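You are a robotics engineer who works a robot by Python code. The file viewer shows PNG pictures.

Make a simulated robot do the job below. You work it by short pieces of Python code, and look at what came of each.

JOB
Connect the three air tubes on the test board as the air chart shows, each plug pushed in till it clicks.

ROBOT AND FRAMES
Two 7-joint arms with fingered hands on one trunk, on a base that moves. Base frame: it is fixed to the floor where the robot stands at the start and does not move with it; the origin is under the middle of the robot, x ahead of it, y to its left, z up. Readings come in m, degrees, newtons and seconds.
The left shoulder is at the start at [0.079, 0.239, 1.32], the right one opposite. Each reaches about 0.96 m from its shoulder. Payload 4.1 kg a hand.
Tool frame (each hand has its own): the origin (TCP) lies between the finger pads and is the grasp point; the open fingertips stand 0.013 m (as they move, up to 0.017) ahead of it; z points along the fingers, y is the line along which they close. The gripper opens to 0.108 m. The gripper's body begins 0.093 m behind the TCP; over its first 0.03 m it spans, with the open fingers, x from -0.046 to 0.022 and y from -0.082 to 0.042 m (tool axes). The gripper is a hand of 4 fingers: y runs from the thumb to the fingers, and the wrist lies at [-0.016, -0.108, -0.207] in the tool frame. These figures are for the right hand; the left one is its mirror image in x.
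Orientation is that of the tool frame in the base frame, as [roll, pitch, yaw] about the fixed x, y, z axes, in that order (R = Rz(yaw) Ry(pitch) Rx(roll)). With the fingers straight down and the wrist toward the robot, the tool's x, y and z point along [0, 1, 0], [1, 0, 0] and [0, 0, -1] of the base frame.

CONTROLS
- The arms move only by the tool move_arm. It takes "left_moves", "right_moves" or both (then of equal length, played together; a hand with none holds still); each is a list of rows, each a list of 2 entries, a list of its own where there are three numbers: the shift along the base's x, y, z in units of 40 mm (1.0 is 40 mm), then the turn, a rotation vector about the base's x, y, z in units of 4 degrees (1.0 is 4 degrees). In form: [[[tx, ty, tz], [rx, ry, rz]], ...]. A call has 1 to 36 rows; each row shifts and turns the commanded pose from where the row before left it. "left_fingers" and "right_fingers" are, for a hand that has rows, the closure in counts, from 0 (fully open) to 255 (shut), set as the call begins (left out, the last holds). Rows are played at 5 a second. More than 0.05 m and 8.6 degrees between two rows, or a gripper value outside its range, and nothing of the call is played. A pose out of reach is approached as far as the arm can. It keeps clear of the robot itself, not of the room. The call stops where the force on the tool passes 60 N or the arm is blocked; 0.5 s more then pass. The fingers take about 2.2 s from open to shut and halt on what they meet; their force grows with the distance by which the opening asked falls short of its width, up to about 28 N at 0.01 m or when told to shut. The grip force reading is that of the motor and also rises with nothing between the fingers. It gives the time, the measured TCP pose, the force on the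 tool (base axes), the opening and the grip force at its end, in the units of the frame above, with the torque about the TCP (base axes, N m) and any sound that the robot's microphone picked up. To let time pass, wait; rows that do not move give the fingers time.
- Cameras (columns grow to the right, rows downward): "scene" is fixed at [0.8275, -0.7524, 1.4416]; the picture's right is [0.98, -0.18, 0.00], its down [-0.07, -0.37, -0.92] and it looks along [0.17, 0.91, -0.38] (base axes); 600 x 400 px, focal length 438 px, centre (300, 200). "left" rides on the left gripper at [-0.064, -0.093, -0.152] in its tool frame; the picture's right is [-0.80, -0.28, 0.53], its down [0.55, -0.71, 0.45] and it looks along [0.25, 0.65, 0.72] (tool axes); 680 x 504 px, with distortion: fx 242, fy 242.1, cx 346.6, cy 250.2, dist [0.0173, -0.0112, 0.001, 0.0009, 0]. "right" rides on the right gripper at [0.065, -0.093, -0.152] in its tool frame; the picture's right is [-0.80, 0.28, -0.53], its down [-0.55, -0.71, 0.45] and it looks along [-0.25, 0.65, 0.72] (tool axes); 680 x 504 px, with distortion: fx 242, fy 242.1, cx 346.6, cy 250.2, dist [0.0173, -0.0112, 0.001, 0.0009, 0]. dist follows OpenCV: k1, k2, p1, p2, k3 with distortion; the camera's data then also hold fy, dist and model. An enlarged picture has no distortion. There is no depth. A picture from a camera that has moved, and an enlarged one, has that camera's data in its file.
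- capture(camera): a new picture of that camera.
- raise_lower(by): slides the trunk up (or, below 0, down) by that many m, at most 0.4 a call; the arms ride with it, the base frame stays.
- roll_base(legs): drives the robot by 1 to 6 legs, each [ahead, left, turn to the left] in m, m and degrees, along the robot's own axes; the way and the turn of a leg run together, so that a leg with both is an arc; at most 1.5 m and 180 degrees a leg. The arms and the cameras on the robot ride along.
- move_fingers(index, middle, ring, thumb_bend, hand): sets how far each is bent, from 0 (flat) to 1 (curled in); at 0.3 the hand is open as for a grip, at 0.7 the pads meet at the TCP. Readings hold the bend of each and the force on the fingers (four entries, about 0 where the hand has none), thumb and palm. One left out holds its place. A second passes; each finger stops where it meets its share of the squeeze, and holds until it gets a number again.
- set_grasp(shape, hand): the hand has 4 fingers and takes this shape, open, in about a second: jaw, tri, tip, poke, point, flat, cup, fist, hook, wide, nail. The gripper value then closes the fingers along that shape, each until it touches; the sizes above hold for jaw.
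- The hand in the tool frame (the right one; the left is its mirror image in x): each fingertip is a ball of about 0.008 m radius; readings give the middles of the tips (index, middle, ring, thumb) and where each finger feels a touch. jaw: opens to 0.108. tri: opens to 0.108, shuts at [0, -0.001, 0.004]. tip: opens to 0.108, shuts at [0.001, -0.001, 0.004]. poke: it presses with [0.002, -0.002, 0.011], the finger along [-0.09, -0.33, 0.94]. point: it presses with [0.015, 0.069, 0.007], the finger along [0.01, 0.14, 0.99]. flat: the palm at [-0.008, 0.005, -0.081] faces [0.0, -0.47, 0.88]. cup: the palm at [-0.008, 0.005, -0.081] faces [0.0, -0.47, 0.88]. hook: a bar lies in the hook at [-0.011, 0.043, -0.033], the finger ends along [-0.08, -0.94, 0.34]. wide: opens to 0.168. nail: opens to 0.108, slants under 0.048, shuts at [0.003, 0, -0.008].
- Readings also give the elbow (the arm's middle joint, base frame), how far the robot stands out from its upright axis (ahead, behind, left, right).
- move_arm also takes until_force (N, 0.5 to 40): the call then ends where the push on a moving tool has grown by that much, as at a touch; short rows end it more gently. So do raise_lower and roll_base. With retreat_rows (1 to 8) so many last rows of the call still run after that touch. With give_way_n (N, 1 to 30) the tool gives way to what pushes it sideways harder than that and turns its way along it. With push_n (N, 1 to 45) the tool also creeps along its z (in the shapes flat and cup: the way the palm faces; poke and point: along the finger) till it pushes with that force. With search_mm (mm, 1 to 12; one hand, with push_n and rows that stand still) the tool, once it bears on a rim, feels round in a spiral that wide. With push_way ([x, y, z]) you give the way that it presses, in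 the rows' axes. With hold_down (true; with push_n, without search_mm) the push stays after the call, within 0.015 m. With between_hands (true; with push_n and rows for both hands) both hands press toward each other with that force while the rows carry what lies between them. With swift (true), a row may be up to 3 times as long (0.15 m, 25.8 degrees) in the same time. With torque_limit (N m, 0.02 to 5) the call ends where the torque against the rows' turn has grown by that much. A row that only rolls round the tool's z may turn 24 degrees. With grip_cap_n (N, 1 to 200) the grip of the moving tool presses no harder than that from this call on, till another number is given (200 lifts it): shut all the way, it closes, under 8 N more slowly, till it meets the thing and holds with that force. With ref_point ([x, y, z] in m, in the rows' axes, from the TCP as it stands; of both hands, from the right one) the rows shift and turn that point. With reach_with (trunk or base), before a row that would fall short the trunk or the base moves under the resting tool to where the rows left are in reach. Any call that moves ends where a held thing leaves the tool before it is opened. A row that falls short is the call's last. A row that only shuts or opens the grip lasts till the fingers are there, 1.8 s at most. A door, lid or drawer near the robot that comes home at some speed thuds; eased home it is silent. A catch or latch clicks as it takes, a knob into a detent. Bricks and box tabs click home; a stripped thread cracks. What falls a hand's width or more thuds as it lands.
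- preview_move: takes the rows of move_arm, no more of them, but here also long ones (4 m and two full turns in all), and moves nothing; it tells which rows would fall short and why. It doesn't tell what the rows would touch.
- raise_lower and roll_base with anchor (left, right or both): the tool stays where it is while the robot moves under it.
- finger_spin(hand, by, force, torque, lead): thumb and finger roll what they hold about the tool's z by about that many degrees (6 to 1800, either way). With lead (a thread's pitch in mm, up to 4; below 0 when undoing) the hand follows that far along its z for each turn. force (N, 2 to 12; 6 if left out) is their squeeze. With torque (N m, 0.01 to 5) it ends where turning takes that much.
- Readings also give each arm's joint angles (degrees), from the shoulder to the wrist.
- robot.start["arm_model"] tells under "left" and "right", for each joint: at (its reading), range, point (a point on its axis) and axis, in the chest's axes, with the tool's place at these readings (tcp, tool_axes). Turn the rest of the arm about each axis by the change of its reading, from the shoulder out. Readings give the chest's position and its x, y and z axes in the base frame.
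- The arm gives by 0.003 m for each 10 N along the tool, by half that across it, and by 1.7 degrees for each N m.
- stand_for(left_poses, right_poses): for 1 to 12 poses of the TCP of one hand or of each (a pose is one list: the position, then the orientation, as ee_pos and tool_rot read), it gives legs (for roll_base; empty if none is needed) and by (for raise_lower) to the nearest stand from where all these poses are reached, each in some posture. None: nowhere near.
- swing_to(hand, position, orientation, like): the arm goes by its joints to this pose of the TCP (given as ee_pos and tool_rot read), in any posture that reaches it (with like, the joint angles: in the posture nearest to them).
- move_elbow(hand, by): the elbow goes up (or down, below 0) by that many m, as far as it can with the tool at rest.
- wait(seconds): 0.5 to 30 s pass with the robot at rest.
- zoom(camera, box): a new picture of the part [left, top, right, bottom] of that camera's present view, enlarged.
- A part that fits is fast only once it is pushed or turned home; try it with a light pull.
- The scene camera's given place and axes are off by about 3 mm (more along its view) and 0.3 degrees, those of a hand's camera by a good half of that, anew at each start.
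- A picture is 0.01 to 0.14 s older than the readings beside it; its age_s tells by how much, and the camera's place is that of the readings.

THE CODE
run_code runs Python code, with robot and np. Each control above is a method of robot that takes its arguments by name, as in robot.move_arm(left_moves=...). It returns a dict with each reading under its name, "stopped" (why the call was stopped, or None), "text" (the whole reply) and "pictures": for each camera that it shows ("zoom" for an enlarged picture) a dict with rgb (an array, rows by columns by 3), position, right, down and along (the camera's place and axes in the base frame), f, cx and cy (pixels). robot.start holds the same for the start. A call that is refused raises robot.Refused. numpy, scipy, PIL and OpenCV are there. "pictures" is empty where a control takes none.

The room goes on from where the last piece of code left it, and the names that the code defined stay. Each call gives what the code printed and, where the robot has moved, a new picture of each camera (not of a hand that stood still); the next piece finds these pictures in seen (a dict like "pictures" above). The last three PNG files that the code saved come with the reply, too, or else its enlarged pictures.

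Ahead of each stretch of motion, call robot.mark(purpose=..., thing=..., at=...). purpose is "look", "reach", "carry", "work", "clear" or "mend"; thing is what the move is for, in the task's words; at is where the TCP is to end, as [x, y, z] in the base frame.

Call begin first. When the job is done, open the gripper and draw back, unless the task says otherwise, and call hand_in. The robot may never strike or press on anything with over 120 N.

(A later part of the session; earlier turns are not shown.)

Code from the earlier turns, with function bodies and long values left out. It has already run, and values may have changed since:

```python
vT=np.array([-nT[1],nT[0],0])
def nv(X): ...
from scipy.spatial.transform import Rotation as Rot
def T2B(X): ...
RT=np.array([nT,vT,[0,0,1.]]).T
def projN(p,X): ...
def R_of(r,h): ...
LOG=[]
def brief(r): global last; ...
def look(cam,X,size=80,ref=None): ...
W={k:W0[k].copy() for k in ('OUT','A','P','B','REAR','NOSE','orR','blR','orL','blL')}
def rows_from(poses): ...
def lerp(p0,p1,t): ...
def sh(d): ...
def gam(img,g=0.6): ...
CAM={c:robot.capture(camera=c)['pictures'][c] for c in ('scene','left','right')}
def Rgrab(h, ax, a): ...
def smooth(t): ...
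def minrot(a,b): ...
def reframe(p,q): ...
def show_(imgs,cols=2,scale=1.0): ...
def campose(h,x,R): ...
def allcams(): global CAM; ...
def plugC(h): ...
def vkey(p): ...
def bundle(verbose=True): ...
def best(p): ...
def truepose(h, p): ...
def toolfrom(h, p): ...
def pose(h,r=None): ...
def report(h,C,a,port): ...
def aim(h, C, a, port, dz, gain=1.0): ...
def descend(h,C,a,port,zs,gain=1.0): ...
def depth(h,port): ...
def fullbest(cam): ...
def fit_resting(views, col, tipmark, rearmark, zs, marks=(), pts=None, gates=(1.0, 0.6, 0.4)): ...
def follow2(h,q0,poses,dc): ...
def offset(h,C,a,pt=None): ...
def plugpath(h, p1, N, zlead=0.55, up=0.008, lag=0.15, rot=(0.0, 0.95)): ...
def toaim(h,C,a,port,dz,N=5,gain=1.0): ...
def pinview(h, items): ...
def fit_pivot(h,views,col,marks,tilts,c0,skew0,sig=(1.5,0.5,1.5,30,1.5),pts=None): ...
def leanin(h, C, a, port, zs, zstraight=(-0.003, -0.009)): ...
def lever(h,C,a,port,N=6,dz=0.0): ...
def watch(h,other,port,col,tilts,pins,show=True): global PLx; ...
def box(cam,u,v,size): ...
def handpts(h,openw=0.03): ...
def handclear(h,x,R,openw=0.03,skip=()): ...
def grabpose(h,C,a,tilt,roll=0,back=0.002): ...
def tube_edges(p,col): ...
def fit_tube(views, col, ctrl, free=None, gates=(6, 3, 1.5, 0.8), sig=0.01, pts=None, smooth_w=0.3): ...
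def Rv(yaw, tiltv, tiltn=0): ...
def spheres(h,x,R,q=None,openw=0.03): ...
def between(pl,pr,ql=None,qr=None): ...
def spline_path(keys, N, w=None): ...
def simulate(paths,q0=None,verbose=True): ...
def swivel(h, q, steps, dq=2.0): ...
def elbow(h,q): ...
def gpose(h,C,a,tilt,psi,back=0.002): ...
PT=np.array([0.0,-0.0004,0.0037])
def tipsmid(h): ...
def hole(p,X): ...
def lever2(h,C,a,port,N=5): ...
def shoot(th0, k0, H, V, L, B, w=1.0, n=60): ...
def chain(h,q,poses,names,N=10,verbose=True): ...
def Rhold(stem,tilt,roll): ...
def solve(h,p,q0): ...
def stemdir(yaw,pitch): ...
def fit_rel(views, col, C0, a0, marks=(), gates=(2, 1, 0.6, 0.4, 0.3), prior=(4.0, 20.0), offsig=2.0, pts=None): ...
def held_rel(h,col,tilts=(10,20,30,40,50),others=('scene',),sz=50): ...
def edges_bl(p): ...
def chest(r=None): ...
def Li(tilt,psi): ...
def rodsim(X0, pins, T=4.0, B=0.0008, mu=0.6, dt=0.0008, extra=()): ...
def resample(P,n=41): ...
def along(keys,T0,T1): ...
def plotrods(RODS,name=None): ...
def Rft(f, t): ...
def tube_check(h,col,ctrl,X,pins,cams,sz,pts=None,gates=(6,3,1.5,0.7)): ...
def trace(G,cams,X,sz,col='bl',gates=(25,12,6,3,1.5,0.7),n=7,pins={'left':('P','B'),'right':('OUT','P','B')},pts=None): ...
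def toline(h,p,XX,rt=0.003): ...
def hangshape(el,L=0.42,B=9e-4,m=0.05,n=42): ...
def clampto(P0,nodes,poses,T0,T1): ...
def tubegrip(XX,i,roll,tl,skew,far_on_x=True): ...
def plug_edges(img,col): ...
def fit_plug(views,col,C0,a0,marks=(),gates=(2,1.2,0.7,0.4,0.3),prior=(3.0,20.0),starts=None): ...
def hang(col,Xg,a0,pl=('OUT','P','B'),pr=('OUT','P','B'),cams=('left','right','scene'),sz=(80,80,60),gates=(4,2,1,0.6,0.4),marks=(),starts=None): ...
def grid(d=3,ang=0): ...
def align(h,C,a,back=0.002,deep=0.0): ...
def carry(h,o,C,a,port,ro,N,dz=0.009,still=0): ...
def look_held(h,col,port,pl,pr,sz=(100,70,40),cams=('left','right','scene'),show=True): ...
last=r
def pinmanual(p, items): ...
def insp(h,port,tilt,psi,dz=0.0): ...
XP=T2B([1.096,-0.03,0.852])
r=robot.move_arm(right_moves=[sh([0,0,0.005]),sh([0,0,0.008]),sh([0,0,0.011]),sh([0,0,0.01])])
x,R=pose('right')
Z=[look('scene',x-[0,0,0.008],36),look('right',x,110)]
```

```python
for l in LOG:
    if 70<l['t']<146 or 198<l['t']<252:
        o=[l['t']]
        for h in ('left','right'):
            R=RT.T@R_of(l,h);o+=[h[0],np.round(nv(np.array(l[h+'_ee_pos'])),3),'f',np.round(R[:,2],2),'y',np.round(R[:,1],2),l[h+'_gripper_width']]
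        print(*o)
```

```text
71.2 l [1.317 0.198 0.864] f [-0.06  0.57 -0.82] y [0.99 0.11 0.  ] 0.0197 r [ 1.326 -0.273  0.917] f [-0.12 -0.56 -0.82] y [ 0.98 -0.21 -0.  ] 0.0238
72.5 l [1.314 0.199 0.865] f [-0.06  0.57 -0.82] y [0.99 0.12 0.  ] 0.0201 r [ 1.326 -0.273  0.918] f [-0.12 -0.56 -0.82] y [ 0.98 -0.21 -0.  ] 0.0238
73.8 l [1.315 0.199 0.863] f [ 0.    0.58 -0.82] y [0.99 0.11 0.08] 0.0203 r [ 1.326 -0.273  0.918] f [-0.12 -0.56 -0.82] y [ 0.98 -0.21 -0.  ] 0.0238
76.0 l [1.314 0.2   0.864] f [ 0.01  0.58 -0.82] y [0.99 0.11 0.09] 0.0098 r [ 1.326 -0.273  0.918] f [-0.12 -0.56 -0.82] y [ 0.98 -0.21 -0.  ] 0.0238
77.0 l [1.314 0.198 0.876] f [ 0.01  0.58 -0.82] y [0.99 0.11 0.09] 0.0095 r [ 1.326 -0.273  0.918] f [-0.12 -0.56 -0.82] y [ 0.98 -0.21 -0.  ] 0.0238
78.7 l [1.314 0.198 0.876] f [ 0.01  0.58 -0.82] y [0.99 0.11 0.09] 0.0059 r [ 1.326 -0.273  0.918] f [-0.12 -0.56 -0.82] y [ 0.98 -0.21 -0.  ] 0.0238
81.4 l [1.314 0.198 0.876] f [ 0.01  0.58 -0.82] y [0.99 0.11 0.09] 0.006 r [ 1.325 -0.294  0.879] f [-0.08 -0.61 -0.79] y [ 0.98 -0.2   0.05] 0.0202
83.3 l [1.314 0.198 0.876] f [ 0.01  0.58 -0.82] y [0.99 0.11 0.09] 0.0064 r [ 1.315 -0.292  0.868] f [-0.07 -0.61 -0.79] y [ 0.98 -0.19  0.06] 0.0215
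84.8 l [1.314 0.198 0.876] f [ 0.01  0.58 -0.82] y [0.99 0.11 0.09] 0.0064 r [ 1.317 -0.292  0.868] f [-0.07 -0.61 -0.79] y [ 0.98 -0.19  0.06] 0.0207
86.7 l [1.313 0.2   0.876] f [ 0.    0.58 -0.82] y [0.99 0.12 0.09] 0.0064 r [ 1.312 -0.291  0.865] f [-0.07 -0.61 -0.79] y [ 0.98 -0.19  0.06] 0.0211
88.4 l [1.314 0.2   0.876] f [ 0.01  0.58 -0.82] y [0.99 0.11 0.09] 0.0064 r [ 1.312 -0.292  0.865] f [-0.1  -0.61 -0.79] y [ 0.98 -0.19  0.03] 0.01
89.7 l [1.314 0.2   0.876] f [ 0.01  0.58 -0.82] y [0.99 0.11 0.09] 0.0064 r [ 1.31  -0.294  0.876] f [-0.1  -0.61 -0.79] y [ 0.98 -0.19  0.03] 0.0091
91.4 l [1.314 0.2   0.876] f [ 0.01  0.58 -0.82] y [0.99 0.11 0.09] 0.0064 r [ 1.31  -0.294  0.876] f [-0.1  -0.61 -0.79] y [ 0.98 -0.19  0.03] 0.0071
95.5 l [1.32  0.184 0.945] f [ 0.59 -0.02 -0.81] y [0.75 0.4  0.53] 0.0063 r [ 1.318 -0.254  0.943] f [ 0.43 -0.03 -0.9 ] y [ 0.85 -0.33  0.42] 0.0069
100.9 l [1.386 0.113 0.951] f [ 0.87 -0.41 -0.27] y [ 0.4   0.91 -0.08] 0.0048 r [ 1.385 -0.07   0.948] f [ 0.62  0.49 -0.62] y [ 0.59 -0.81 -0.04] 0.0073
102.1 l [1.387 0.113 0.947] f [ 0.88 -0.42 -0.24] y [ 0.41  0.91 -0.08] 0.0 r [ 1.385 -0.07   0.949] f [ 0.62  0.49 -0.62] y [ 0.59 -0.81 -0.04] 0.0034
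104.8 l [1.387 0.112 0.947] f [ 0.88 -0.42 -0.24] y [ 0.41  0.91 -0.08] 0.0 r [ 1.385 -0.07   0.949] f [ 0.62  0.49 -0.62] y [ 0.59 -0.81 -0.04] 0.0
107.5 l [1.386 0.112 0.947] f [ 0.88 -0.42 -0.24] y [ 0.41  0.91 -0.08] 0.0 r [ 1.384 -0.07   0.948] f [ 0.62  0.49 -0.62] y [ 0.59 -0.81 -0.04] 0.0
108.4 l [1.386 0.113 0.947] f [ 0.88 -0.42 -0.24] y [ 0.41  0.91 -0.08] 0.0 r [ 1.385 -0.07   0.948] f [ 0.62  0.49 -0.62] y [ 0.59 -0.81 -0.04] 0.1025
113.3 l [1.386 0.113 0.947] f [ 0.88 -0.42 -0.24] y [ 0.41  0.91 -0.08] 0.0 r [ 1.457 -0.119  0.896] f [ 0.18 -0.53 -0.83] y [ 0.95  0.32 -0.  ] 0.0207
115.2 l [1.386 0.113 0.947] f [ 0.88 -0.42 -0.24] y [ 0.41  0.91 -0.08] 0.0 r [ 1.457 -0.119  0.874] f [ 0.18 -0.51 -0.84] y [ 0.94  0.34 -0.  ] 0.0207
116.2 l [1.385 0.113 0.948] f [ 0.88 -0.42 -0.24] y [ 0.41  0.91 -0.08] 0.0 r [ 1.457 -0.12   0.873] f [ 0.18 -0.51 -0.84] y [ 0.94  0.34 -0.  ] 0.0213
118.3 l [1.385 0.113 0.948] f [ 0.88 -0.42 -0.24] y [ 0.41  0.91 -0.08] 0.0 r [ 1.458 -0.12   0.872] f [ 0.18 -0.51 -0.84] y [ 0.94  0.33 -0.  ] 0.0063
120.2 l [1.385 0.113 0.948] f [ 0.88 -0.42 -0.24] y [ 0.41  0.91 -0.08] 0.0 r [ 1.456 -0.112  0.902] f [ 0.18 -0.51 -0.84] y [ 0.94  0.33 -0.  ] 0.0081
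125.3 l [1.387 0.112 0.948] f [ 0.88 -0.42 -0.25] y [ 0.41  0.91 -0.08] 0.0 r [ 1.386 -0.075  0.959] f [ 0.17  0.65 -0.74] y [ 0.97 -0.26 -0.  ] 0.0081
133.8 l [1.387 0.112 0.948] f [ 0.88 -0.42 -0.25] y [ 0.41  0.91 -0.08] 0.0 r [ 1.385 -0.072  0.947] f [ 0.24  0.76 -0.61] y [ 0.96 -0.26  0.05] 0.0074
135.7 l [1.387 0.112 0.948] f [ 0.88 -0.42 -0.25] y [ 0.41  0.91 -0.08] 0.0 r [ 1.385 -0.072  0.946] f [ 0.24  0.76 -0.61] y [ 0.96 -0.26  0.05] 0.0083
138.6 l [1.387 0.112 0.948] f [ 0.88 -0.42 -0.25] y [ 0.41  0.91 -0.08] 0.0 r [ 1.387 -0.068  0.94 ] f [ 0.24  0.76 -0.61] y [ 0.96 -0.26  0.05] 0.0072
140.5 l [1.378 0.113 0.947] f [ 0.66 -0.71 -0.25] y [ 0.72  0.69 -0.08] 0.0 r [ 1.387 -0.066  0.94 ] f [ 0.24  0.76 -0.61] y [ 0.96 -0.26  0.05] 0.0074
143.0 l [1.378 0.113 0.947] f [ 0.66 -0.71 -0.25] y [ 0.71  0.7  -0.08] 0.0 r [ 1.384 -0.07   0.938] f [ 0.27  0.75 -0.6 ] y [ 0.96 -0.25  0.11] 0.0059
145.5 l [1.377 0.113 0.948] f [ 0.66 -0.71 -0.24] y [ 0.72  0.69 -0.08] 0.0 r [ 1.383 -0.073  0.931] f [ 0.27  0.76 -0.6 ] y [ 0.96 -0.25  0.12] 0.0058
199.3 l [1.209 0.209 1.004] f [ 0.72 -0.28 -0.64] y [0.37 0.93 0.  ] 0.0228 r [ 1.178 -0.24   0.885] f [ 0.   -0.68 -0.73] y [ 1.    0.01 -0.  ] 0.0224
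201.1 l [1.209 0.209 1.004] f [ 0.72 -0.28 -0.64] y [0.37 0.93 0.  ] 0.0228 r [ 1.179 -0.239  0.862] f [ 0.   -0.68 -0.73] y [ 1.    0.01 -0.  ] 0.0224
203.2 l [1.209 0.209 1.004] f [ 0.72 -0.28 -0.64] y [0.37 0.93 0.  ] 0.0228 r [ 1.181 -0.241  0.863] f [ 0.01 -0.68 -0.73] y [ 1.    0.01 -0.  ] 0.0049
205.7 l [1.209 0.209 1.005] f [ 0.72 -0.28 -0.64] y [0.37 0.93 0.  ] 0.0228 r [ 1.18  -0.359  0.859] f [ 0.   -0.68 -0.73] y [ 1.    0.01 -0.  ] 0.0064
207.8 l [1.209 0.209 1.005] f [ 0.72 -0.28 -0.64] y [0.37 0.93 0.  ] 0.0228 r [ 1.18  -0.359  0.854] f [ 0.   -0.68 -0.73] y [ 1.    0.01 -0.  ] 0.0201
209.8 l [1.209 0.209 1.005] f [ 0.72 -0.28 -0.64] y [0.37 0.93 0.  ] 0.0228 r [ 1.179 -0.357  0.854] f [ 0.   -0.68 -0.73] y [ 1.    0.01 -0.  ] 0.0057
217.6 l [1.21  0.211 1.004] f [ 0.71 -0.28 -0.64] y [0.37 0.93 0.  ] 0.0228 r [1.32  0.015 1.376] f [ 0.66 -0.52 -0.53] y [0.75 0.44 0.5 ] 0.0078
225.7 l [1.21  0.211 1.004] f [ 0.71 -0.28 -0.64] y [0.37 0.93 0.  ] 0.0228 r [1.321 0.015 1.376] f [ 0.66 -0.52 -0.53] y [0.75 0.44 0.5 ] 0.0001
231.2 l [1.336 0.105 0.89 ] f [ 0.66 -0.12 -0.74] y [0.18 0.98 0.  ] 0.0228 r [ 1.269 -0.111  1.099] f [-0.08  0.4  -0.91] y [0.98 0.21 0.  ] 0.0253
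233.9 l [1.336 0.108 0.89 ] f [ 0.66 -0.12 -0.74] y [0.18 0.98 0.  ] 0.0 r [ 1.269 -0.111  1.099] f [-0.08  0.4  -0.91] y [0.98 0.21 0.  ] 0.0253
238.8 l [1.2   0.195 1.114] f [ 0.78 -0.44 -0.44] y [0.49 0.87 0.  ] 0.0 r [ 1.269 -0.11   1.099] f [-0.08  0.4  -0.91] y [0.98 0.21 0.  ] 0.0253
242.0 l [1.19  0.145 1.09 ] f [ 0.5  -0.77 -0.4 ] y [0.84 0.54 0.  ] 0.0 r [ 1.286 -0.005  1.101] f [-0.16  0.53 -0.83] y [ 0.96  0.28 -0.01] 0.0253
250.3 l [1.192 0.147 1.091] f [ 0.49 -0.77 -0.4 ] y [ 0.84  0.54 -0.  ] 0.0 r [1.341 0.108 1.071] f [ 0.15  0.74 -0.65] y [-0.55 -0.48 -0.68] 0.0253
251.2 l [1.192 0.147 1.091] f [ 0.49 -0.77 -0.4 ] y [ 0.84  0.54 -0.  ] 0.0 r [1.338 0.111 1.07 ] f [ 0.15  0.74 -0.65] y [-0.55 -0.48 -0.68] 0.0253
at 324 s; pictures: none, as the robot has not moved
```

```python
for l in LOG:
    if l['t'] in (118.3,125.3,133.8,143.0,158.8,162.0,166.8,170.8,183.2,199.3,203.2): print(l['t'],l['right_joint angles'],np.round(nv(np.array(l['right_elbow'])),2),np.round(nv(np.array(l['right_ee_pos'])),3),np.round(nv(R_of(l,'right')[:,2]),2),'| left',np.round(nv(np.array(l['left_ee_pos'])),3))
allcams();Xg=T2B([1.0965,-0.273,0.855])
V=[best(look('scene',Xg,36)),best(look('right',Xg,70))]
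Ck,ak,ims=fit_plug(V,'bk',Xg,T2B([0,-1,0]),gates=(3,2,1,0.6,0.4),prior=(6,40),starts=grid(3,8))
print(nv(Ck),nv(ak));show_(ims,2,1.1)
```

```text
118.3 [88.5, 18.0, -125.9, 51.5, -120.3, 39.5, -122.2] [ 1.14 -0.2   1.3 ] [ 1.458 -0.12   0.872] [ 0.18 -0.51 -0.84] | left [1.385 0.113 0.948]
125.3 [69.2, 51.1, -84.9, 87.5, -145.5, 26.5, -62.3] [ 1.07 -0.42  1.27] [ 1.386 -0.075  0.959] [ 0.17  0.65 -0.74] | left [1.387 0.112 0.948]
133.8 [53.7, 50.1, -68.1, 87.2, -157.1, 20.6, -62.3] [ 1.03 -0.44  1.2 ] [ 1.385 -0.072  0.947] [ 0.24  0.76 -0.61] | left [1.387 0.112 0.948]
143.0 [49.7, 48.7, -64.1, 87.2, -163.5, 19.7, -62.8] [ 1.01 -0.44  1.17] [ 1.384 -0.07   0.938] [ 0.27  0.75 -0.6 ] | left [1.378 0.113 0.947]
158.8 [75.7, 22.4, -77.3, 65.1, -122.3, 45.0, -118.0] [ 1.13 -0.24  1.24] [1.371 0.138 0.958] [-0.05  0.26 -0.96] | left [1.214 0.184 0.956]
162.0 [78.6, 14.8, -81.2, 60.7, -128.4, 53.2, -111.3] [ 1.13 -0.18  1.25] [1.361 0.158 0.931] [-0.02  0.1  -0.99] | left [1.214 0.186 0.954]
166.8 [76.3, 42.5, -66.2, 85.2, -103.3, 46.4, -124.4] [ 1.11 -0.36  1.3 ] [1.334 0.074 1.125] [-0.13  0.48 -0.87] | left [1.212 0.185 0.955]
170.8 [76.3, 42.5, -66.3, 85.4, -103.4, 46.3, -124.3] [ 1.1  -0.36  1.3 ] [1.334 0.074 1.125] [-0.13  0.48 -0.87] | left [1.275 0.187 0.984]
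183.2 [79.6, 40.0, -69.1, 77.0, -106.8, 49.8, -125.3] [ 1.11 -0.34  1.31] [1.385 0.05  1.113] [-0.06  0.37 -0.93] | left [1.38  0.119 0.944]
199.3 [77.9, 39.7, -110.6, 110.4, -146.5, 97.1, -92.1] [ 1.11 -0.35  1.28] [ 1.178 -0.24   0.885] [ 0.   -0.68 -0.73] | left [1.209 0.209 1.004]
203.2 [75.9, 37.8, -111.3, 107.2, -148.0, 96.0, -91.6] [ 1.11 -0.34  1.27] [ 1.181 -0.241  0.863] [ 0.01 -0.68 -0.73] | left [1.209 0.209 1.004]
[ 1.0969 -0.2714  0.8552] [-0.0465 -0.9989 -0.0021]
at 326 s; pictures: p098.png
```

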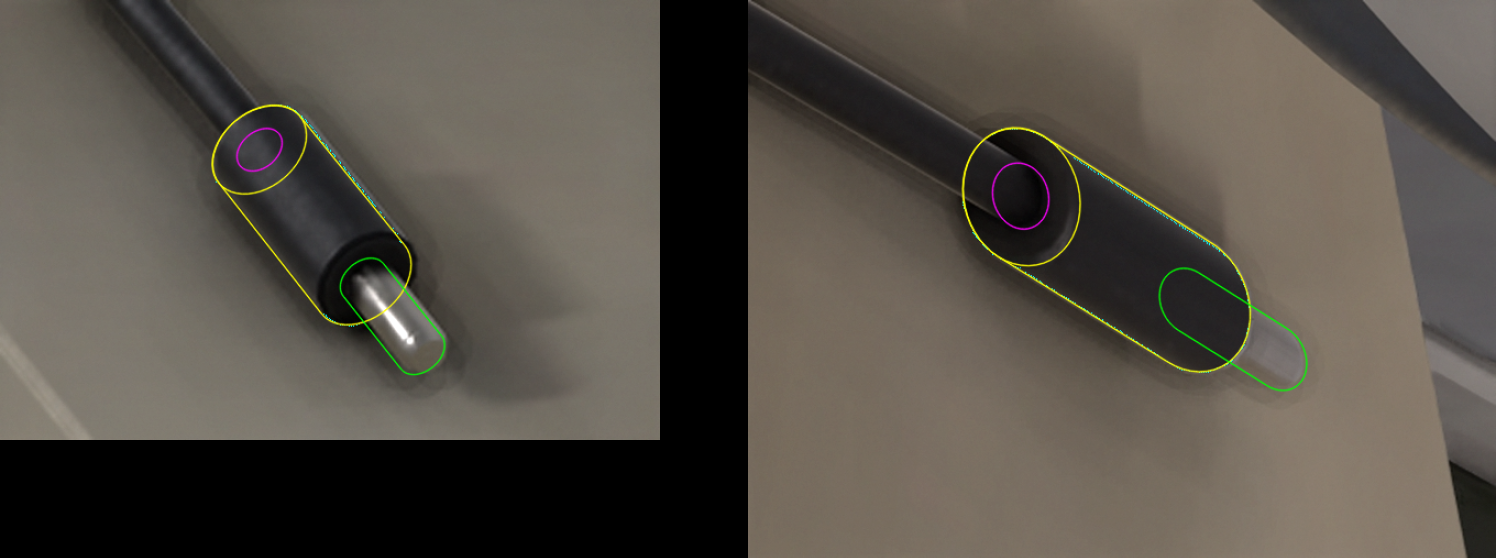

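```python
qR=np.array(last['right_joint angles']);qL=np.array(last['left_joint angles'])
for tilt in (43,50):
    Rg=Rgrab('right',ak,tilt);pk=(Ck-ak*0.002+[0,0,0.0035]-Rg@PT,Rg)
    q=chain('right',qR,[pose('right'),(pk[0]+[0,0,0.04],Rg),pk],['over','pick'])[-1]
    for psi in (60,75,90,100):
        pN=insp('right','NOSE',tilt,psi);mid=(T2B([1.27,-0.27,0.95]),lerp(pk,pN,0.4)[1]);print(' tilt',tilt,'psi',psi)
        chain('right',q,[pk,mid,(pN[0]+[0,0,0.025],pN[1]),pN],['mid','hover','NOSE'],N=14)
        pv=robot.preview_move(right_moves=rows_from([pose('right'),(pk[0]+[0,0,0.04],Rg),pk,mid,(pN[0]+[0,0,0.025],pN[1]),pN]));print(pv['text'][:200].replace('\n',' | '))
```

```text
over     [  87.   34. -127.  122. -138.   98.  -69.] elb [ 1.12 -0.3   1.32] wr [ 1.   -0.13  1.06] arm (0.128, 'table') hand (0.04, 'table')
pick     [  83.   31. -128.  117. -140.   97.  -68.] elb [ 1.12 -0.29  1.29] wr [ 1.   -0.13  1.02] arm (0.089, 'table') hand (-0.0, 'table')
 tilt 43 psi 60
mid      [  94.   58. -119.  109. -141.   58.  -71.] elb [ 1.06 -0.42  1.41] wr [ 1.15 -0.23  1.15] arm (0.089, 'table') hand (0.071, 'nose')
hover    [  65.   65.  -87.   93. -164.   24.  -36.] elb [ 1.   -0.5   1.29] wr [ 1.21 -0.33  1.08] arm (0.147, 'table') hand (0.03, 'nose')
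NOSE     [  59.   64.  -81.   90. -164.   24.  -41.] elb [ 1.   -0.5   1.26] wr [ 1.21 -0.33  1.06] arm (0.122, 'table') hand (0.005, 'nose')
every row is in reach | right fingertips at the last pose, as now bent (base frame): [[1.409, 0.035, 0.928], [1.387, -0.008, 0.958], [1.377, -0.024, 0.95], [1.398, 0.038, 0.927]]
 tilt 43 psi 75
mid      [  95.   59. -121.  107. -139.   51.  -77.] elb [ 1.06 -0.43  1.42] wr [ 1.16 -0.25  1.15] arm (0.089, 'table') hand (0.069, 'nose')
hover    [  71.   64.  -99.   80. -143.   -2.  -60.] elb [ 1.02 -0.49  1.31] wr [ 1.24 -0.37  1.08] arm (0.147, 'table') hand (0.03, 'nose')
NOSE     [  67.   62.  -96.   77. -144.   -2.  -61.] elb [ 1.02 -0.48  1.29] wr [ 1.24 -0.37  1.06] arm (0.122, 'table') hand (0.006, 'nose')
every row is in reach | right fingertips at the last pose, as now bent (base frame): [[1.409, 0.036, 0.928], [1.399, -0.011, 0.958], [1.393, -0.029, 0.95], [1.398, 0.036, 0.927]]
 tilt 43 psi 90
mid      [  97.   59. -124.  105. -136.   43.  -85.] elb [ 1.05 -0.43  1.43] wr [ 1.16 -0.26  1.16] arm (0.089, 'table') hand (0.066, 'nose')
hover    [  87.   51. -137.   64. -121.  -34.  -67.] elb [ 1.08 -0.41  1.35] wr [ 1.28 -0.4   1.08] arm (0.143, 'wall') hand (0.03, 'nose')
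NOSE     [  84.   49. -136.   60. -121.  -35.  -67.] elb [ 1.08 -0.4   1.33] wr [ 1.28 -0.4   1.06] arm (0.126, 'table') hand (0.006, 'nose')
every row is in reach | right fingertips at the last pose, as now bent (base frame): [[1.408, 0.037, 0.928], [1.411, -0.011, 0.958], [1.41, -0.03, 0.95], [1.398, 0.034, 0.927]]
 tilt 43 psi 100
mid      [  98.   59. -126.  104. -133.   38.  -91.] elb [ 1.05 -0.43  1.43] wr [ 1.17 -0.26  1.16] arm (0.089, 'table') hand (0.065, 'nose')
hover    [  87.   46. -142.   54. -128.  -46.  -61.] elb [ 1.09 -0.38  1.34] wr [ 1.31 -0.42  1.08] arm (0.118, 'wall') hand (0.03, 'nose')
NOSE     [  83.   44. -140.   50. -128.  -47.  -61.] elb [ 1.1  -0.38  1.32] wr [ 1.31 -0.42  1.06] arm (0.118, 'wall') hand (0.006, 'nose')
every row is in reach | right fingertips at the last pose, as now bent (base frame): [[1.408, 0.038, 0.928], [1.419, -0.01, 0.958], [1.422, -0.029, 0.95], [1.398, 0.033, 0.927]]
over     [  86.   29. -128.  118. -134.  102.  -71.] elb [ 1.13 -0.27  1.31] wr [ 1.   -0.11  1.05] arm (0.115, 'table') hand (0.039, 'table')
pick     [  82.   27. -129.  112. -136.  100.  -71.] elb [ 1.13 -0.27  1.27] wr [ 1.   -0.11  1.01] arm (0.075, 'table') hand (-0.001, 'table')
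 tilt 50 psi 60
mid      [  94.   54. -119.  107. -138.   64.  -74.] elb [ 1.08 -0.4   1.4 ] wr [ 1.15 -0.21  1.14] arm (0.075, 'table') hand (0.069, 'nose')
hover    [  73.   64.  -96.   92. -155.   27.  -42.] elb [ 1.02 -0.48  1.32] wr [ 1.22 -0.31  1.1 ] arm (0.162, 'table') hand (0.03, 'nose')
NOSE     [  69.   62.  -94.   90. -158.   27.  -41.] elb [ 1.02 -0.48  1.3 ] wr [ 1.22 -0.31  1.08] arm (0.137, 'table') hand (0.005, 'nose')
every row is in reach | right fingertips at the last pose, as now bent (base frame): [[1.409, 0.035, 0.928], [1.388, -0.004, 0.963], [1.378, -0.021, 0.958], [1.399, 0.038, 0.927]]
 tilt 50 psi 75
mid      [  95.   55. -121.  107. -137.   58.  -81.] elb [ 1.07 -0.41  1.41] wr [ 1.16 -0.22  1.15] arm (0.075, 'table') hand (0.067, 'nose')
hover    [  78.   63. -107.   80. -134.    3.  -67.] elb [ 1.03 -0.47  1.34] wr [ 1.24 -0.35  1.1 ] arm (0.162, 'table') hand (0.03, 'nose')
NOSE     [  74.   61. -104.   78. -136.    2.  -68.] elb [ 1.03 -0.47  1.31] wr [ 1.24 -0.35  1.08] arm (0.137, 'table') hand (0.006, 'nose')
every row is in reach | right fingertips at the last pose, as now bent (base frame): [[1.409, 0.036, 0.928], [1.399, -0.007, 0.963], [1.394, -0.026, 0.958], [1.398, 0.036, 0.927]]
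 tilt 50 psi 90
mid      [  97.   56. -123.  105. -135.   51.  -87.] elb [ 1.07 -0.41  1.42] wr [ 1.16 -0.23  1.16] arm (0.075, 'table') hand (0.065, 'nose')
hover    [  93.   48. -147.   66. -114.  -31.  -72.] elb [ 1.09 -0.38  1.38] wr [ 1.28 -0.39  1.1 ] arm (0.143, 'wall') hand (0.03, 'nose')
NOSE     [  90.   47. -145.   64. -113.  -31.  -73.] elb [ 1.09 -0.38  1.36] wr [ 1.28 -0.39  1.08] arm (0.139, 'table') hand (0.006, 'nose')
every row is in reach | right fingertips at the last pose, as now bent (base frame): [[1.408, 0.037, 0.928], [1.41, -0.007, 0.963], [1.41, -0.027, 0.958], [1.398, 0.034, 0.927]]
 tilt 50 psi 100
mid      [  98.   56. -125.  104. -133.   46.  -92.] elb [ 1.06 -0.41  1.43] wr [ 1.17 -0.24  1.16] arm (0.075, 'table') hand (0.064, 'nose')
hover    [  91.   46. -143.   59. -129.  -38.  -63.] elb [ 1.1  -0.38  1.36] wr [ 1.31 -0.4   1.1 ] arm (0.121, 'wall') hand (0.03, 'nose')
NOSE     [  87.   45. -142.   56. -129.  -39.  -64.] elb [ 1.1  -0.37  1.34] wr [ 1.31 -0.4   1.08] arm (0.121, 'wall') hand (0.006, 'nose')
every row is in reach | right fingertips at the last pose, as now bent (base frame): [[1.408, 0.038, 0.928], [1.417, -0.006, 0.963], [1.421, -0.025, 0.958], [1.398, 0.033, 0.927]]
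at 330 s; pictures: scene
```

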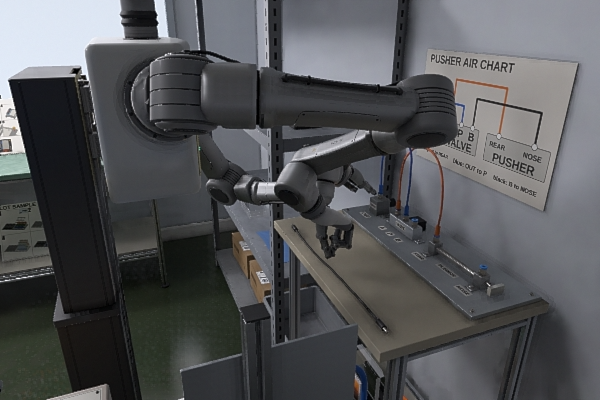

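```python
def los(o,X,S):
    d=X-o;L=np.linalg.norm(d);d/=L;t=np.clip((S[:,:3]-o)@d,0,L-0.004);D=np.linalg.norm(S[:,:3]-o-t[:,None]*d,axis=1)-S[:,3];i=int(np.argmin(D));return round(float(D[i]),3),i
osc=CAM['scene']['position']
tilt=43;Rg=Rgrab('right',ak,tilt);pk=(Ck-ak*0.002+[0,0,0.0035]-Rg@PT,Rg)
q=chain('right',qR,[pose('right'),(pk[0]+[0,0,0.04],Rg),pk],['over','pick'],verbose=False)[-1]
for psi in (45,60,75,90,100,110):
    pN=insp('right','NOSE',tilt,psi,0.0225);mid=(T2B([1.27,-0.27,0.95]),lerp(pk,pN,0.4)[1])
    qn=chain('right',q,[pk,mid,pN],['mid','hover'],N=14,verbose=False)[-1]
    S=spheres('right',*pN,qn,0.0125)
    print(psi,np.round(qn),'port',los(osc,W['NOSE'],S),'tip',los(osc,W['NOSE']+[0,0,0.012],S),'sleeve',los(osc,W['NOSE']+[0,0,0.026],S))
# the left camera's view of NOSE from a few waiting poses
def camof(h,p):
    s=1 if h=='right' else -1;x,R=p
    return dict(position=x+R@[s*0.065,-0.093,-0.152],right=R@[-0.8,s*0.28,-s*0.53],down=R@[-s*0.55,-0.71,0.45],along=R@[-s*0.25,0.65,0.72],f=242.,cx=346.6,cy=250.2)
for X,tl,ps in (([1.316,0.16,0.97],38,10),([1.30,0.08,0.99],38,30),([1.30,0.05,0.99],38,45),([1.29,0.0,1.0],38,45),([1.29,0.03,1.0],38,60)):
    p=(T2B(X),Li(tl,ps));c=camof('left',p);print(X,ps,'NOSE px',np.round(projN(c,W['NOSE'][None])[0]),'B px',np.round(projN(c,W['B'][None])[0]),'dist',round(np.linalg.norm(c['position']-W['NOSE']),2),los(c['position']+0.03*(W['NOSE']-c['position'])/0.3,W['NOSE'],spheres('left',*p)[:-2]))
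```

```text
45 [  53.   62.  -70.   98. -164.   46.  -38.] port (0.003, 35) tip (-0.007, 35) sleeve (-0.008, 43)
60 [  64.   65.  -87.   92. -164.   24.  -36.] port (0.001, 46) tip (-0.008, 46) sleeve (-0.018, 46)
75 [  71.   64.  -99.   79. -144.   -2.  -59.] port (-0.005, 73) tip (-0.014, 73) sleeve (-0.024, 73)
90 [  87.   51. -137.   63. -121.  -34.  -67.] port (0.015, 73) tip (0.007, 18) sleeve (-0.004, 18)
100 [  86.   46. -142.   54. -128.  -46.  -61.] port (0.015, 18) tip (0.005, 18) sleeve (-0.007, 18)
110 [  82.   44. -133.   43. -144.  -55.  -54.] port (0.016, 18) tip (0.007, 18) sleeve (-0.004, 13)
[1.316, 0.16, 0.97] 10 NOSE px [1986. 2905.] B px [482. 465.] dist 0.41 (0.054, 48)
[1.3, 0.08, 0.99] 30 NOSE px [692. 603.] B px [410. 334.] dist 0.41 (0.054, 48)
[1.3, 0.05, 0.99] 45 NOSE px [597. 442.] B px [376. 300.] dist 0.41 (0.052, 47)
[1.29, 0.0, 1.0] 45 NOSE px [541. 406.] B px [343. 279.] dist 0.39 (0.047, 47)
[1.29, 0.03, 1.0] 60 NOSE px [530. 356.] B px [346. 282.] dist 0.43 (0.049, 47)
at 330 s; pictures: none, as the robot has not moved
```

```python
TILT=51
Rg=Rgrab('right',np.r_[ak[:2],0],TILT);pk=(Ck-ak*0.002+[0,0,0.002]-Rg@PT,Rg)
hov=(pk[0]+[0,0,0.016],Rg);pr0=pose('right')
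PR=spline_path([pr0,(T2B([1.098,-0.17,0.915]),lerp(pr0,hov,0.62)[1]),hov],14)
qs=simulate({'right':PR});print(np.abs(np.array(rows_from(PR))).max(0))
def Rcar(yaw,pitch): return RT@Rot.from_euler('z',yaw,degrees=True).as_matrix()@Rot.from_euler('x',pitch,degrees=True).as_matrix()@RT.T@Rgrab('right',-vT,TILT)
def ppose(X,R): return (T2B(X)-R@PT,R)
keys=[pk,ppose([1.103,-0.265,0.882],Rcar(0,2)),ppose([1.22,-0.255,0.92],Rcar(16,25)),ppose([1.34,-0.245,0.955],Rcar(17,68)),ppose([1.3857,-0.24,0.954],Rcar(12,90))]
PC=spline_path(keys,24)
q2=simulate({'right':PC},{'right':qs['right'][-1]});print(np.round(q2['right'][::3]))
pv=robot.preview_move(right_moves=rows_from(PR));print(pv['text'][:30])
if 'every row is in reach' in pv['text']:
    robot.mark(purpose='reach',thing='black tube: plug for NOSE',at=[float(v) for v in hov[0]])
    r=robot.move_arm(right_moves=rows_from(PR),right_fingers=200,grip_cap_n=200);brief(r)
    allcams();V=[best(look('scene',Ck,36)),best(look('right',Ck,90))]
    Ck,ak,ims=fit_plug(V,'bk',Ck,ak,gates=(3,2,1,0.6,0.4),prior=(6,40),starts=grid(2,6))
    print(nv(Ck),nv(ak));offset('right',Ck,ak);show_(ims+[gam(v['rgb'],0.6) for v in V],2,1.0)
```

```text
right end q [  84.   27. -129.  114. -135.  101.  -71.] arm (0.087, 'table') hand (0.014, 'table', 0) max dq 2.4
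between ((0.049, 62, 52), 0)
[[0.1086 0.5454 0.2181]
 [1.2654 0.2206 0.0578]]
right end q [  93.   48. -142.   61. -135.  -38.  -61.] arm (0.087, 'table') hand (0.025, 'table', 0) max dq 11.3
between ((0.132, 63, 63), 1)
[[  84.   27. -129.  114. -135.  101.  -71.]
 [  88.   29. -128.  119. -136.  100.  -71.]
 [  93.   35. -130.  123. -143.   91.  -75.]
 [  99.   45. -131.  121. -150.   70.  -80.]
 [ 103.   53. -132.  113. -147.   45.  -85.]
 [ 106.   54. -139.   98. -135.   13.  -90.]
 [ 105.   50. -146.   83. -136.  -14.  -76.]
 [  98.   49. -144.   69. -136.  -29.  -67.]
 [  93.   48. -142.   61. -135.  -38.  -61.]]
every row is in reach
right fi
t 335.7 stopped: None | base [0.6416, 0.1528, 11.5] chest z 1.3135
  left nv [1.3159 0.1615 0.9706] q [25.1, 15.1, -48.3, 100.2, -32.4, -98.4, 144.4] elb [0.918 0.331 0.982]
     F [0.1, -0.9, 0.9] T [0.01, 0.03, -0.01] w 0.0204 gf 0.1 ff [0.0, 0.0, 0.0, 0.1, 0.0, 0.0] tips [-0.0007, 0.0181, 0.0041] [0.0012, -0.0191, 0.0033]
  right nv [ 1.0976 -0.2662  0.8766] q [83.7, 26.3, -129.3, 114.1, -135.1, 101.4, -70.6] elb [ 1.131 -0.263  1.284]
     F [-0.4, 0.0, 0.2] T [-0.02, 0.0, 0.0] w 0.0241 gf 0.1 ff [0.0, 0.1, 0.0, 0.0, 0.1, 0.0] tips [0.0001, 0.019, 0.0039] [-0.0012, -0.0198, 0.0026]
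  + right joints allow a turn about the tool's z of : [270.0, -80.0]
[ 1.0976 -0.2732  0.8548] [-0.0692 -0.9973  0.0239]
right pinch from plug centre: along stem -3.6, across -0.8, deeper -19.5 mm
at 336 s; pictures: scene, right, p099.png
```

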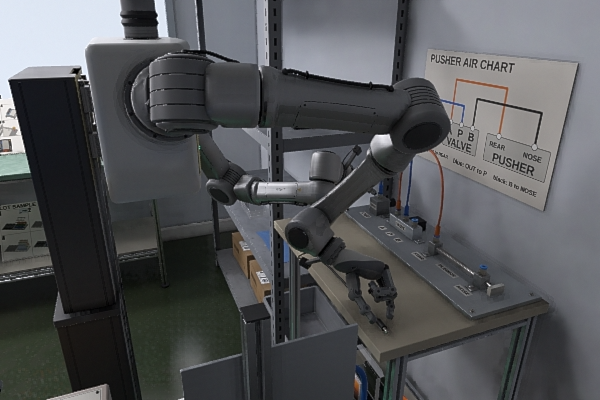

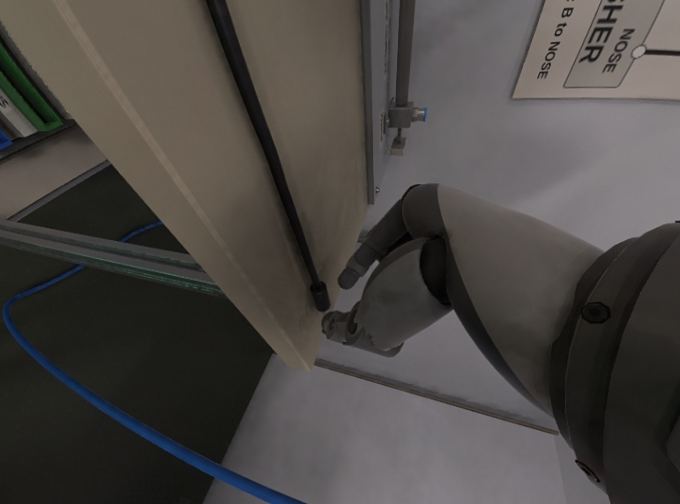

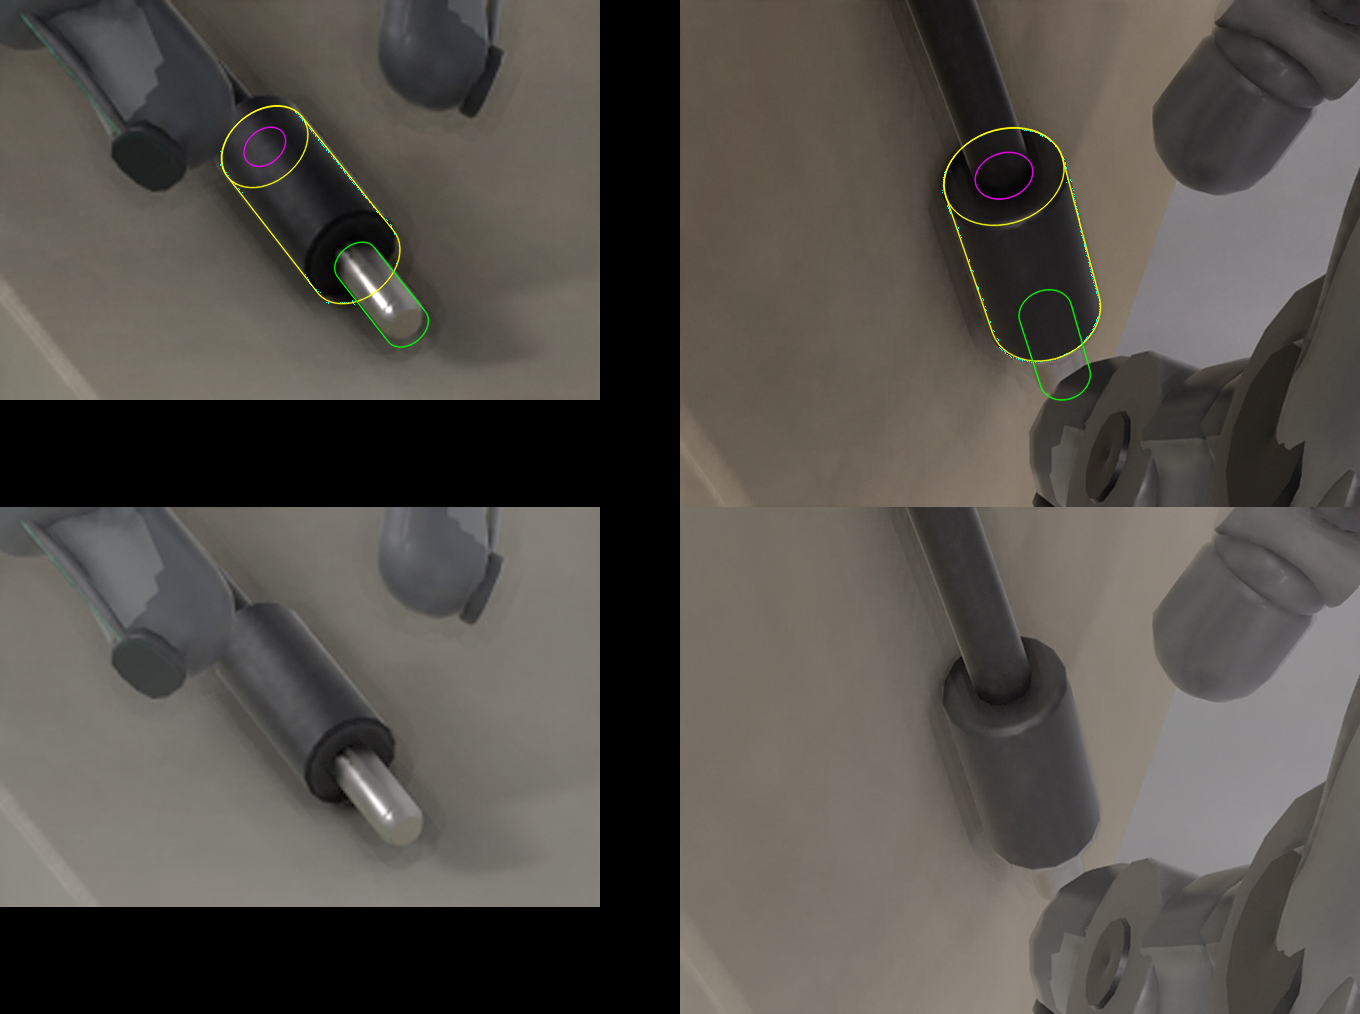

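```python
x,R=pose('right');d=T2B([0.0005,-0.0012,0])
robot.mark(purpose='reach',thing='black tube: plug for NOSE',at=[float(v) for v in x+d-[0,0,0.0175]])
r=robot.move_arm(right_moves=[sh(d+[0,0,-0.005]),sh([0,0,-0.005]),sh([0,0,-0.003])]+[sh([0,0,-0.0015])]*7,until_force=3.0);brief(r)
allcams();V=[best(look('scene',Ck,36)),best(look('right',Ck,90))]
Ck,ak,ims=fit_plug(V[1:],'bk',Ck,ak,gates=(2,1,0.6,0.4),prior=(1.5,10),starts=grid(1,4))
print(nv(Ck),nv(ak));offset('right',Ck,ak);show_([gam(v['rgb'],0.6) for v in V]+ims,3,1.0)
```

```text
t 337.6 stopped: stopped in row 7 (right hand): the force on the tool changed by as much as was asked; the commanded pose now lies on the row's line, as far along as the tool got | base [0.6416, 0.1528, 11.5] chest z 1.3135
  left nv [1.3159 0.1617 0.9706] q [25.1, 15.1, -48.3, 100.1, -32.4, -98.4, 144.4] elb [0.918 0.331 0.982]
     F [0.7, 0.0, -0.3] T [0.01, 0.01, -0.02] w 0.0204 gf 0.0 ff [0.1, 0.0, 0.0, 0.1, 0.1, 0.0] tips [-0.0007, 0.0181, 0.0041] [0.0012, -0.0191, 0.0033]
  right nv [ 1.0969 -0.2686  0.8595] q [82.2, 25.4, -129.9, 112.0, -136.0, 100.6, -70.6] elb [ 1.131 -0.26   1.272]
     F [0.3, -0.7, 0.2] T [-0.05, 0.01, 0.01] w 0.0242 gf 0.1 ff [0.6, 0.1, 0.0, 0.0, 0.1, 0.0] tips [0.0001, 0.019, 0.0039] [-0.0012, -0.0198, 0.0026]
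  + right_touch : [[0.0024, 0.021, 0.0137], None, None, None]
  + right joints allow a turn about the tool's z of : [270.0, -80.0]
  + stopped in row 7 (right hand) : the force on the tool changed by as much as was asked; the commanded pose now lies on the row's line, as far along as the tool got
[ 1.0871 -0.2575  0.8598] [-0.1616 -0.9867  0.0149]
right pinch from plug centre: along stem 12.2, across 11.4, deeper 2.8 mm
at 338 s; pictures: scene, right
```

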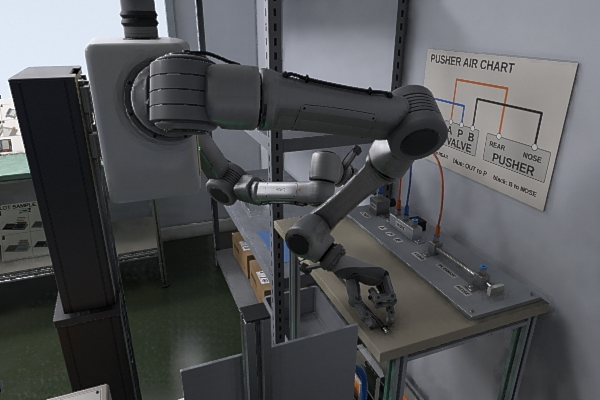

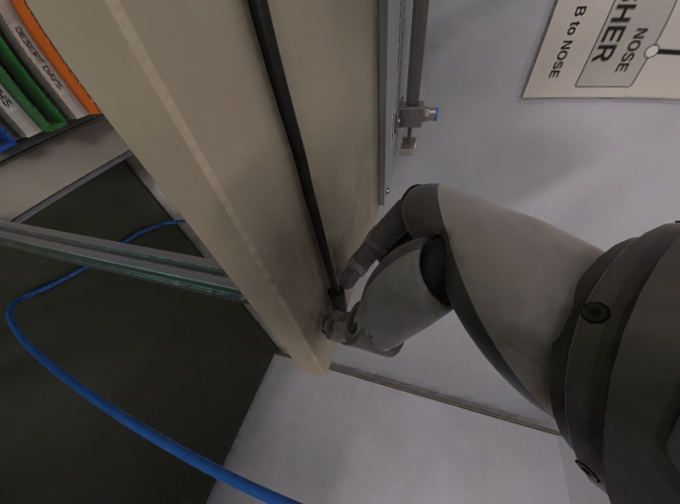

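```python
Ck=T2B([1.0972,-0.2722,0.8552]);ak=T2B([-0.05,-0.9987,0])
Ck,ak,ims=fit_plug(V,'bk',Ck,ak,gates=(2,1,0.6,0.4),prior=(1.5,10))
print(nv(Ck),nv(ak));offset('right',Ck,ak);show_([gam(v['rgb'],0.6) for v in V]+ims,2,1.0)
```

```text
[ 1.0973 -0.2718  0.8553] [-0.0489 -0.9988  0.0105]
right pinch from plug centre: along stem -0.3, across -0.9, deeper -1.9 mm
at 338 s; pictures: p101.png
```

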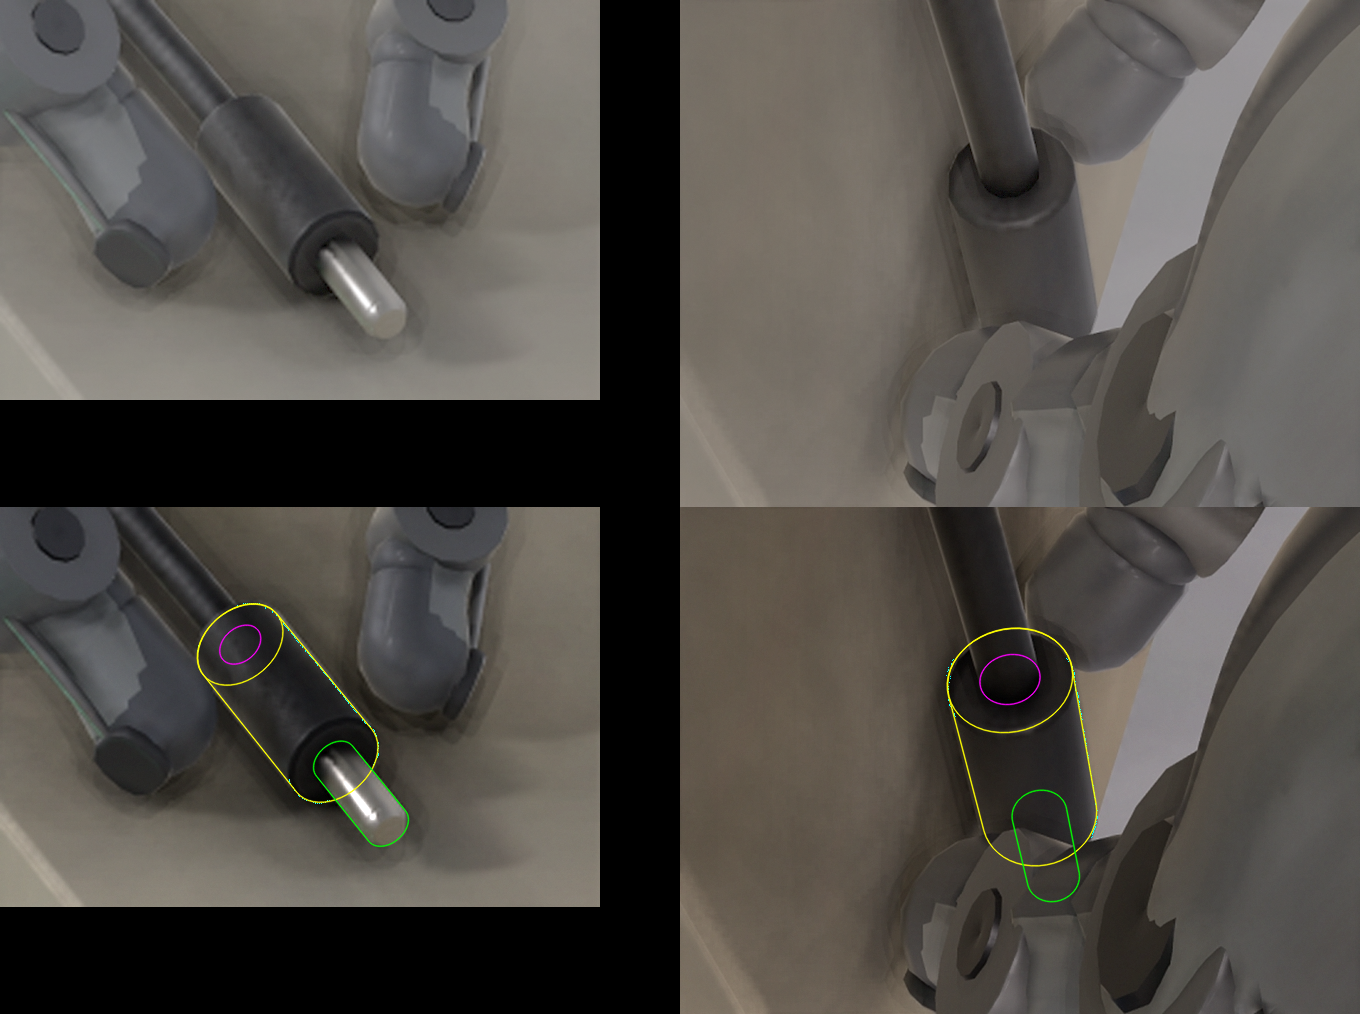

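```python
x,R=pose('right');dclose=T2B([0.0006,0.0016,-0.0008]);p0=(x+dclose,R)
def carrykeys(p0):
    return [p0,ppose([1.104,-0.264,0.882],Rcar(0,2)),ppose([1.22,-0.255,0.92],Rcar(14,25)),ppose([1.335,-0.245,0.955],Rcar(13,68)),ppose([1.3857,-0.24,0.954],Rcar(8,90))]
PC=spline_path(carrykeys(p0),22)
q2=simulate({'right':PC});print(np.round(q2['right'][::3]),np.abs(np.array(rows_from(PC))).max(0))
pv=robot.preview_move(right_moves=[sh(dclose)]+rows_from(PC));print(pv['text'][:400])
print(np.round([nv(p[0]+p[1]@(PT+0.028*np.array([-np.cos(np.radians(TILT)),0,np.sin(np.radians(TILT))]))) for p in PC],3)[-9:])
```

```text
right end q [  92.   48. -141.   62. -130.  -34.  -63.] arm (0.073, 'table') hand (0.027, 'table', 0) max dq 11.2
between ((0.133, 63, 63), 3)
[[  82.   25. -130.  112. -136.  101.  -71.]
 [  87.   28. -129.  117. -137.   99.  -71.]
 [  93.   35. -130.  121. -144.   87.  -75.]
 [  98.   46. -131.  117. -150.   64.  -80.]
 [ 101.   54. -132.  107. -145.   36.  -85.]
 [ 104.   53. -141.   91. -133.    3.  -85.]
 [  99.   50. -144.   76. -131.  -20.  -74.]
 [  93.   48. -142.   65. -130.  -32.  -65.]] [[0.5502 0.1186 0.3015]
 [1.463  0.7256 0.6686]]
every row is in reach
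right fingertips at the last pose, as now bent (base frame): [[1.425, 0.043, 0.955], [1.417, -0.004, 0.992], [1.419, -0.024, 0.988], [1.388, 0.028, 0.955]]
[[ 1.304 -0.264  0.927]
 [ 1.318 -0.261  0.929]
 [ 1.332 -0.257  0.929]
 [ 1.345 -0.253  0.929]
 [ 1.356 -0.25   0.928]
 [ 1.366 -0.247  0.927]
 [ 1.374 -0.244  0.927]
 [ 1.381 -0.242  0.926]
 [ 1.386 -0.24   0.926]]
at 338 s; pictures: scene
```

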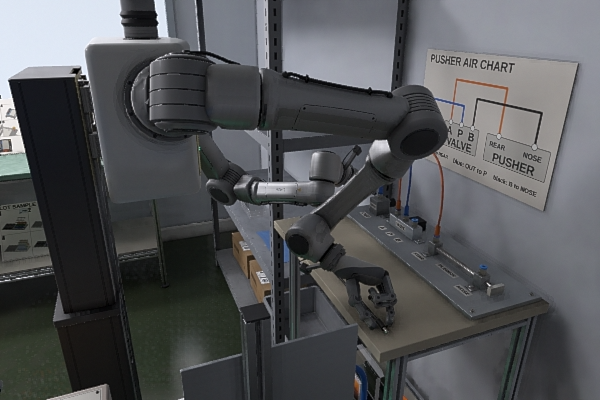

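```python
robot.mark(purpose='reach',thing='black tube: grip the plug for NOSE',at=[float(v) for v in p0[0]])
r=robot.move_arm(right_moves=[sh(dclose)]+[sh([0,0,0])]*4,right_fingers=255,grip_cap_n=200);brief(r)
if r['right_finger forces'][0]>8 and r['right_finger forces'][4]>8:
    robot.mark(purpose='carry',thing='black tube: plug to port NOSE',at=[float(v) for v in PC[-1][0]])
    r=robot.move_arm(right_moves=rows_from(PC));brief(r)
    allcams();x,R=pose('right');Xg=x+R@PT
    zs=look('scene',Xg-[0,0,0.018],36);zr=look('right',Xg-[0,0,0.01],110)
    show_([gam(zs['rgb'],0.6),gam(zr['rgb'],0.6)],2,1.3)
```

```text
t 339.1 stopped: None | base [0.6416, 0.1528, 11.5] chest z 1.3137
  left nv [1.3157 0.1617 0.9707] q [25.1, 15.1, -48.3, 100.1, -32.4, -98.4, 144.4] elb [0.918 0.331 0.982]
     F [0.0, 0.0, 0.3] T [-0.03, -0.05, 0.0] w 0.0204 gf 0.0 ff [0.1, 0.1, 0.1, 0.0, 0.0, 0.0] tips [-0.0007, 0.0181, 0.0041] [0.0012, -0.0191, 0.0033]
  right nv [ 1.0981 -0.2664  0.8613] q [82.2, 25.3, -129.8, 111.7, -135.9, 100.7, -70.7] elb [ 1.128 -0.259  1.275]
     F [0.7, -1.2, 6.8] T [-0.04, -0.03, 0.04] w 0.0042 gf 28.0 ff [29.8, 0.0, 0.0, 0.1, 27.5, 0.0] tips [0.0009, 0.0104, 0.0054] [0.0007, -0.011, 0.0031]
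  + left_mean force : [0.2, 0.08, -0.08]
  + right_mean force : [1.21, -0.32, 5.95]
  + right_touch : [[0.0013, 0.0071, 0.0058], None, None, [0.0024, -0.006, 0.0038]]
  + right joints allow a turn about the tool's z of : [270.0, -80.0]
t 343.5 stopped: stopped in row 20 (right hand): the held thing left the tool; the commanded pose is now the measured one | base [0.6416, 0.1528, 11.5] chest z 1.3127
  left nv [1.3156 0.1622 0.9703] q [25.1, 15.2, -48.2, 100.6, -32.4, -98.7, 144.1] elb [0.922 0.332 0.981]
     F [-0.2, 0.1, 0.3] T [-0.02, 0.02, 0.03] w 0.0204 gf 0.1 ff [0.0, 0.0, 0.1, 0.0, 0.0, 0.0] tips [-0.0007, 0.0181, 0.0041] [0.0012, -0.0191, 0.0033]
  right nv [ 1.3556 -0.2434  0.9603] q [99.8, 49.7, -144.4, 75.9, -133.2, -20.2, -71.7] elb [ 1.084 -0.379  1.422]
     F [0.0, -0.1, -0.1] T [-0.01, 0.0, 0.02] w 0.0 gf 26.1 ff [0.0, 0.1, 0.0, 0.0, 0.1, 0.0] tips [0.0008, 0.0059, 0.0047] [0.0009, -0.007, 0.0035]
  + right joints allow a turn about the tool's z of : [10.0, -80.0]
  + stopped in row 20 (right hand) : the held thing left the tool; the commanded pose is now the measured one
at 343 s; pictures: scene, right, p102.png
```

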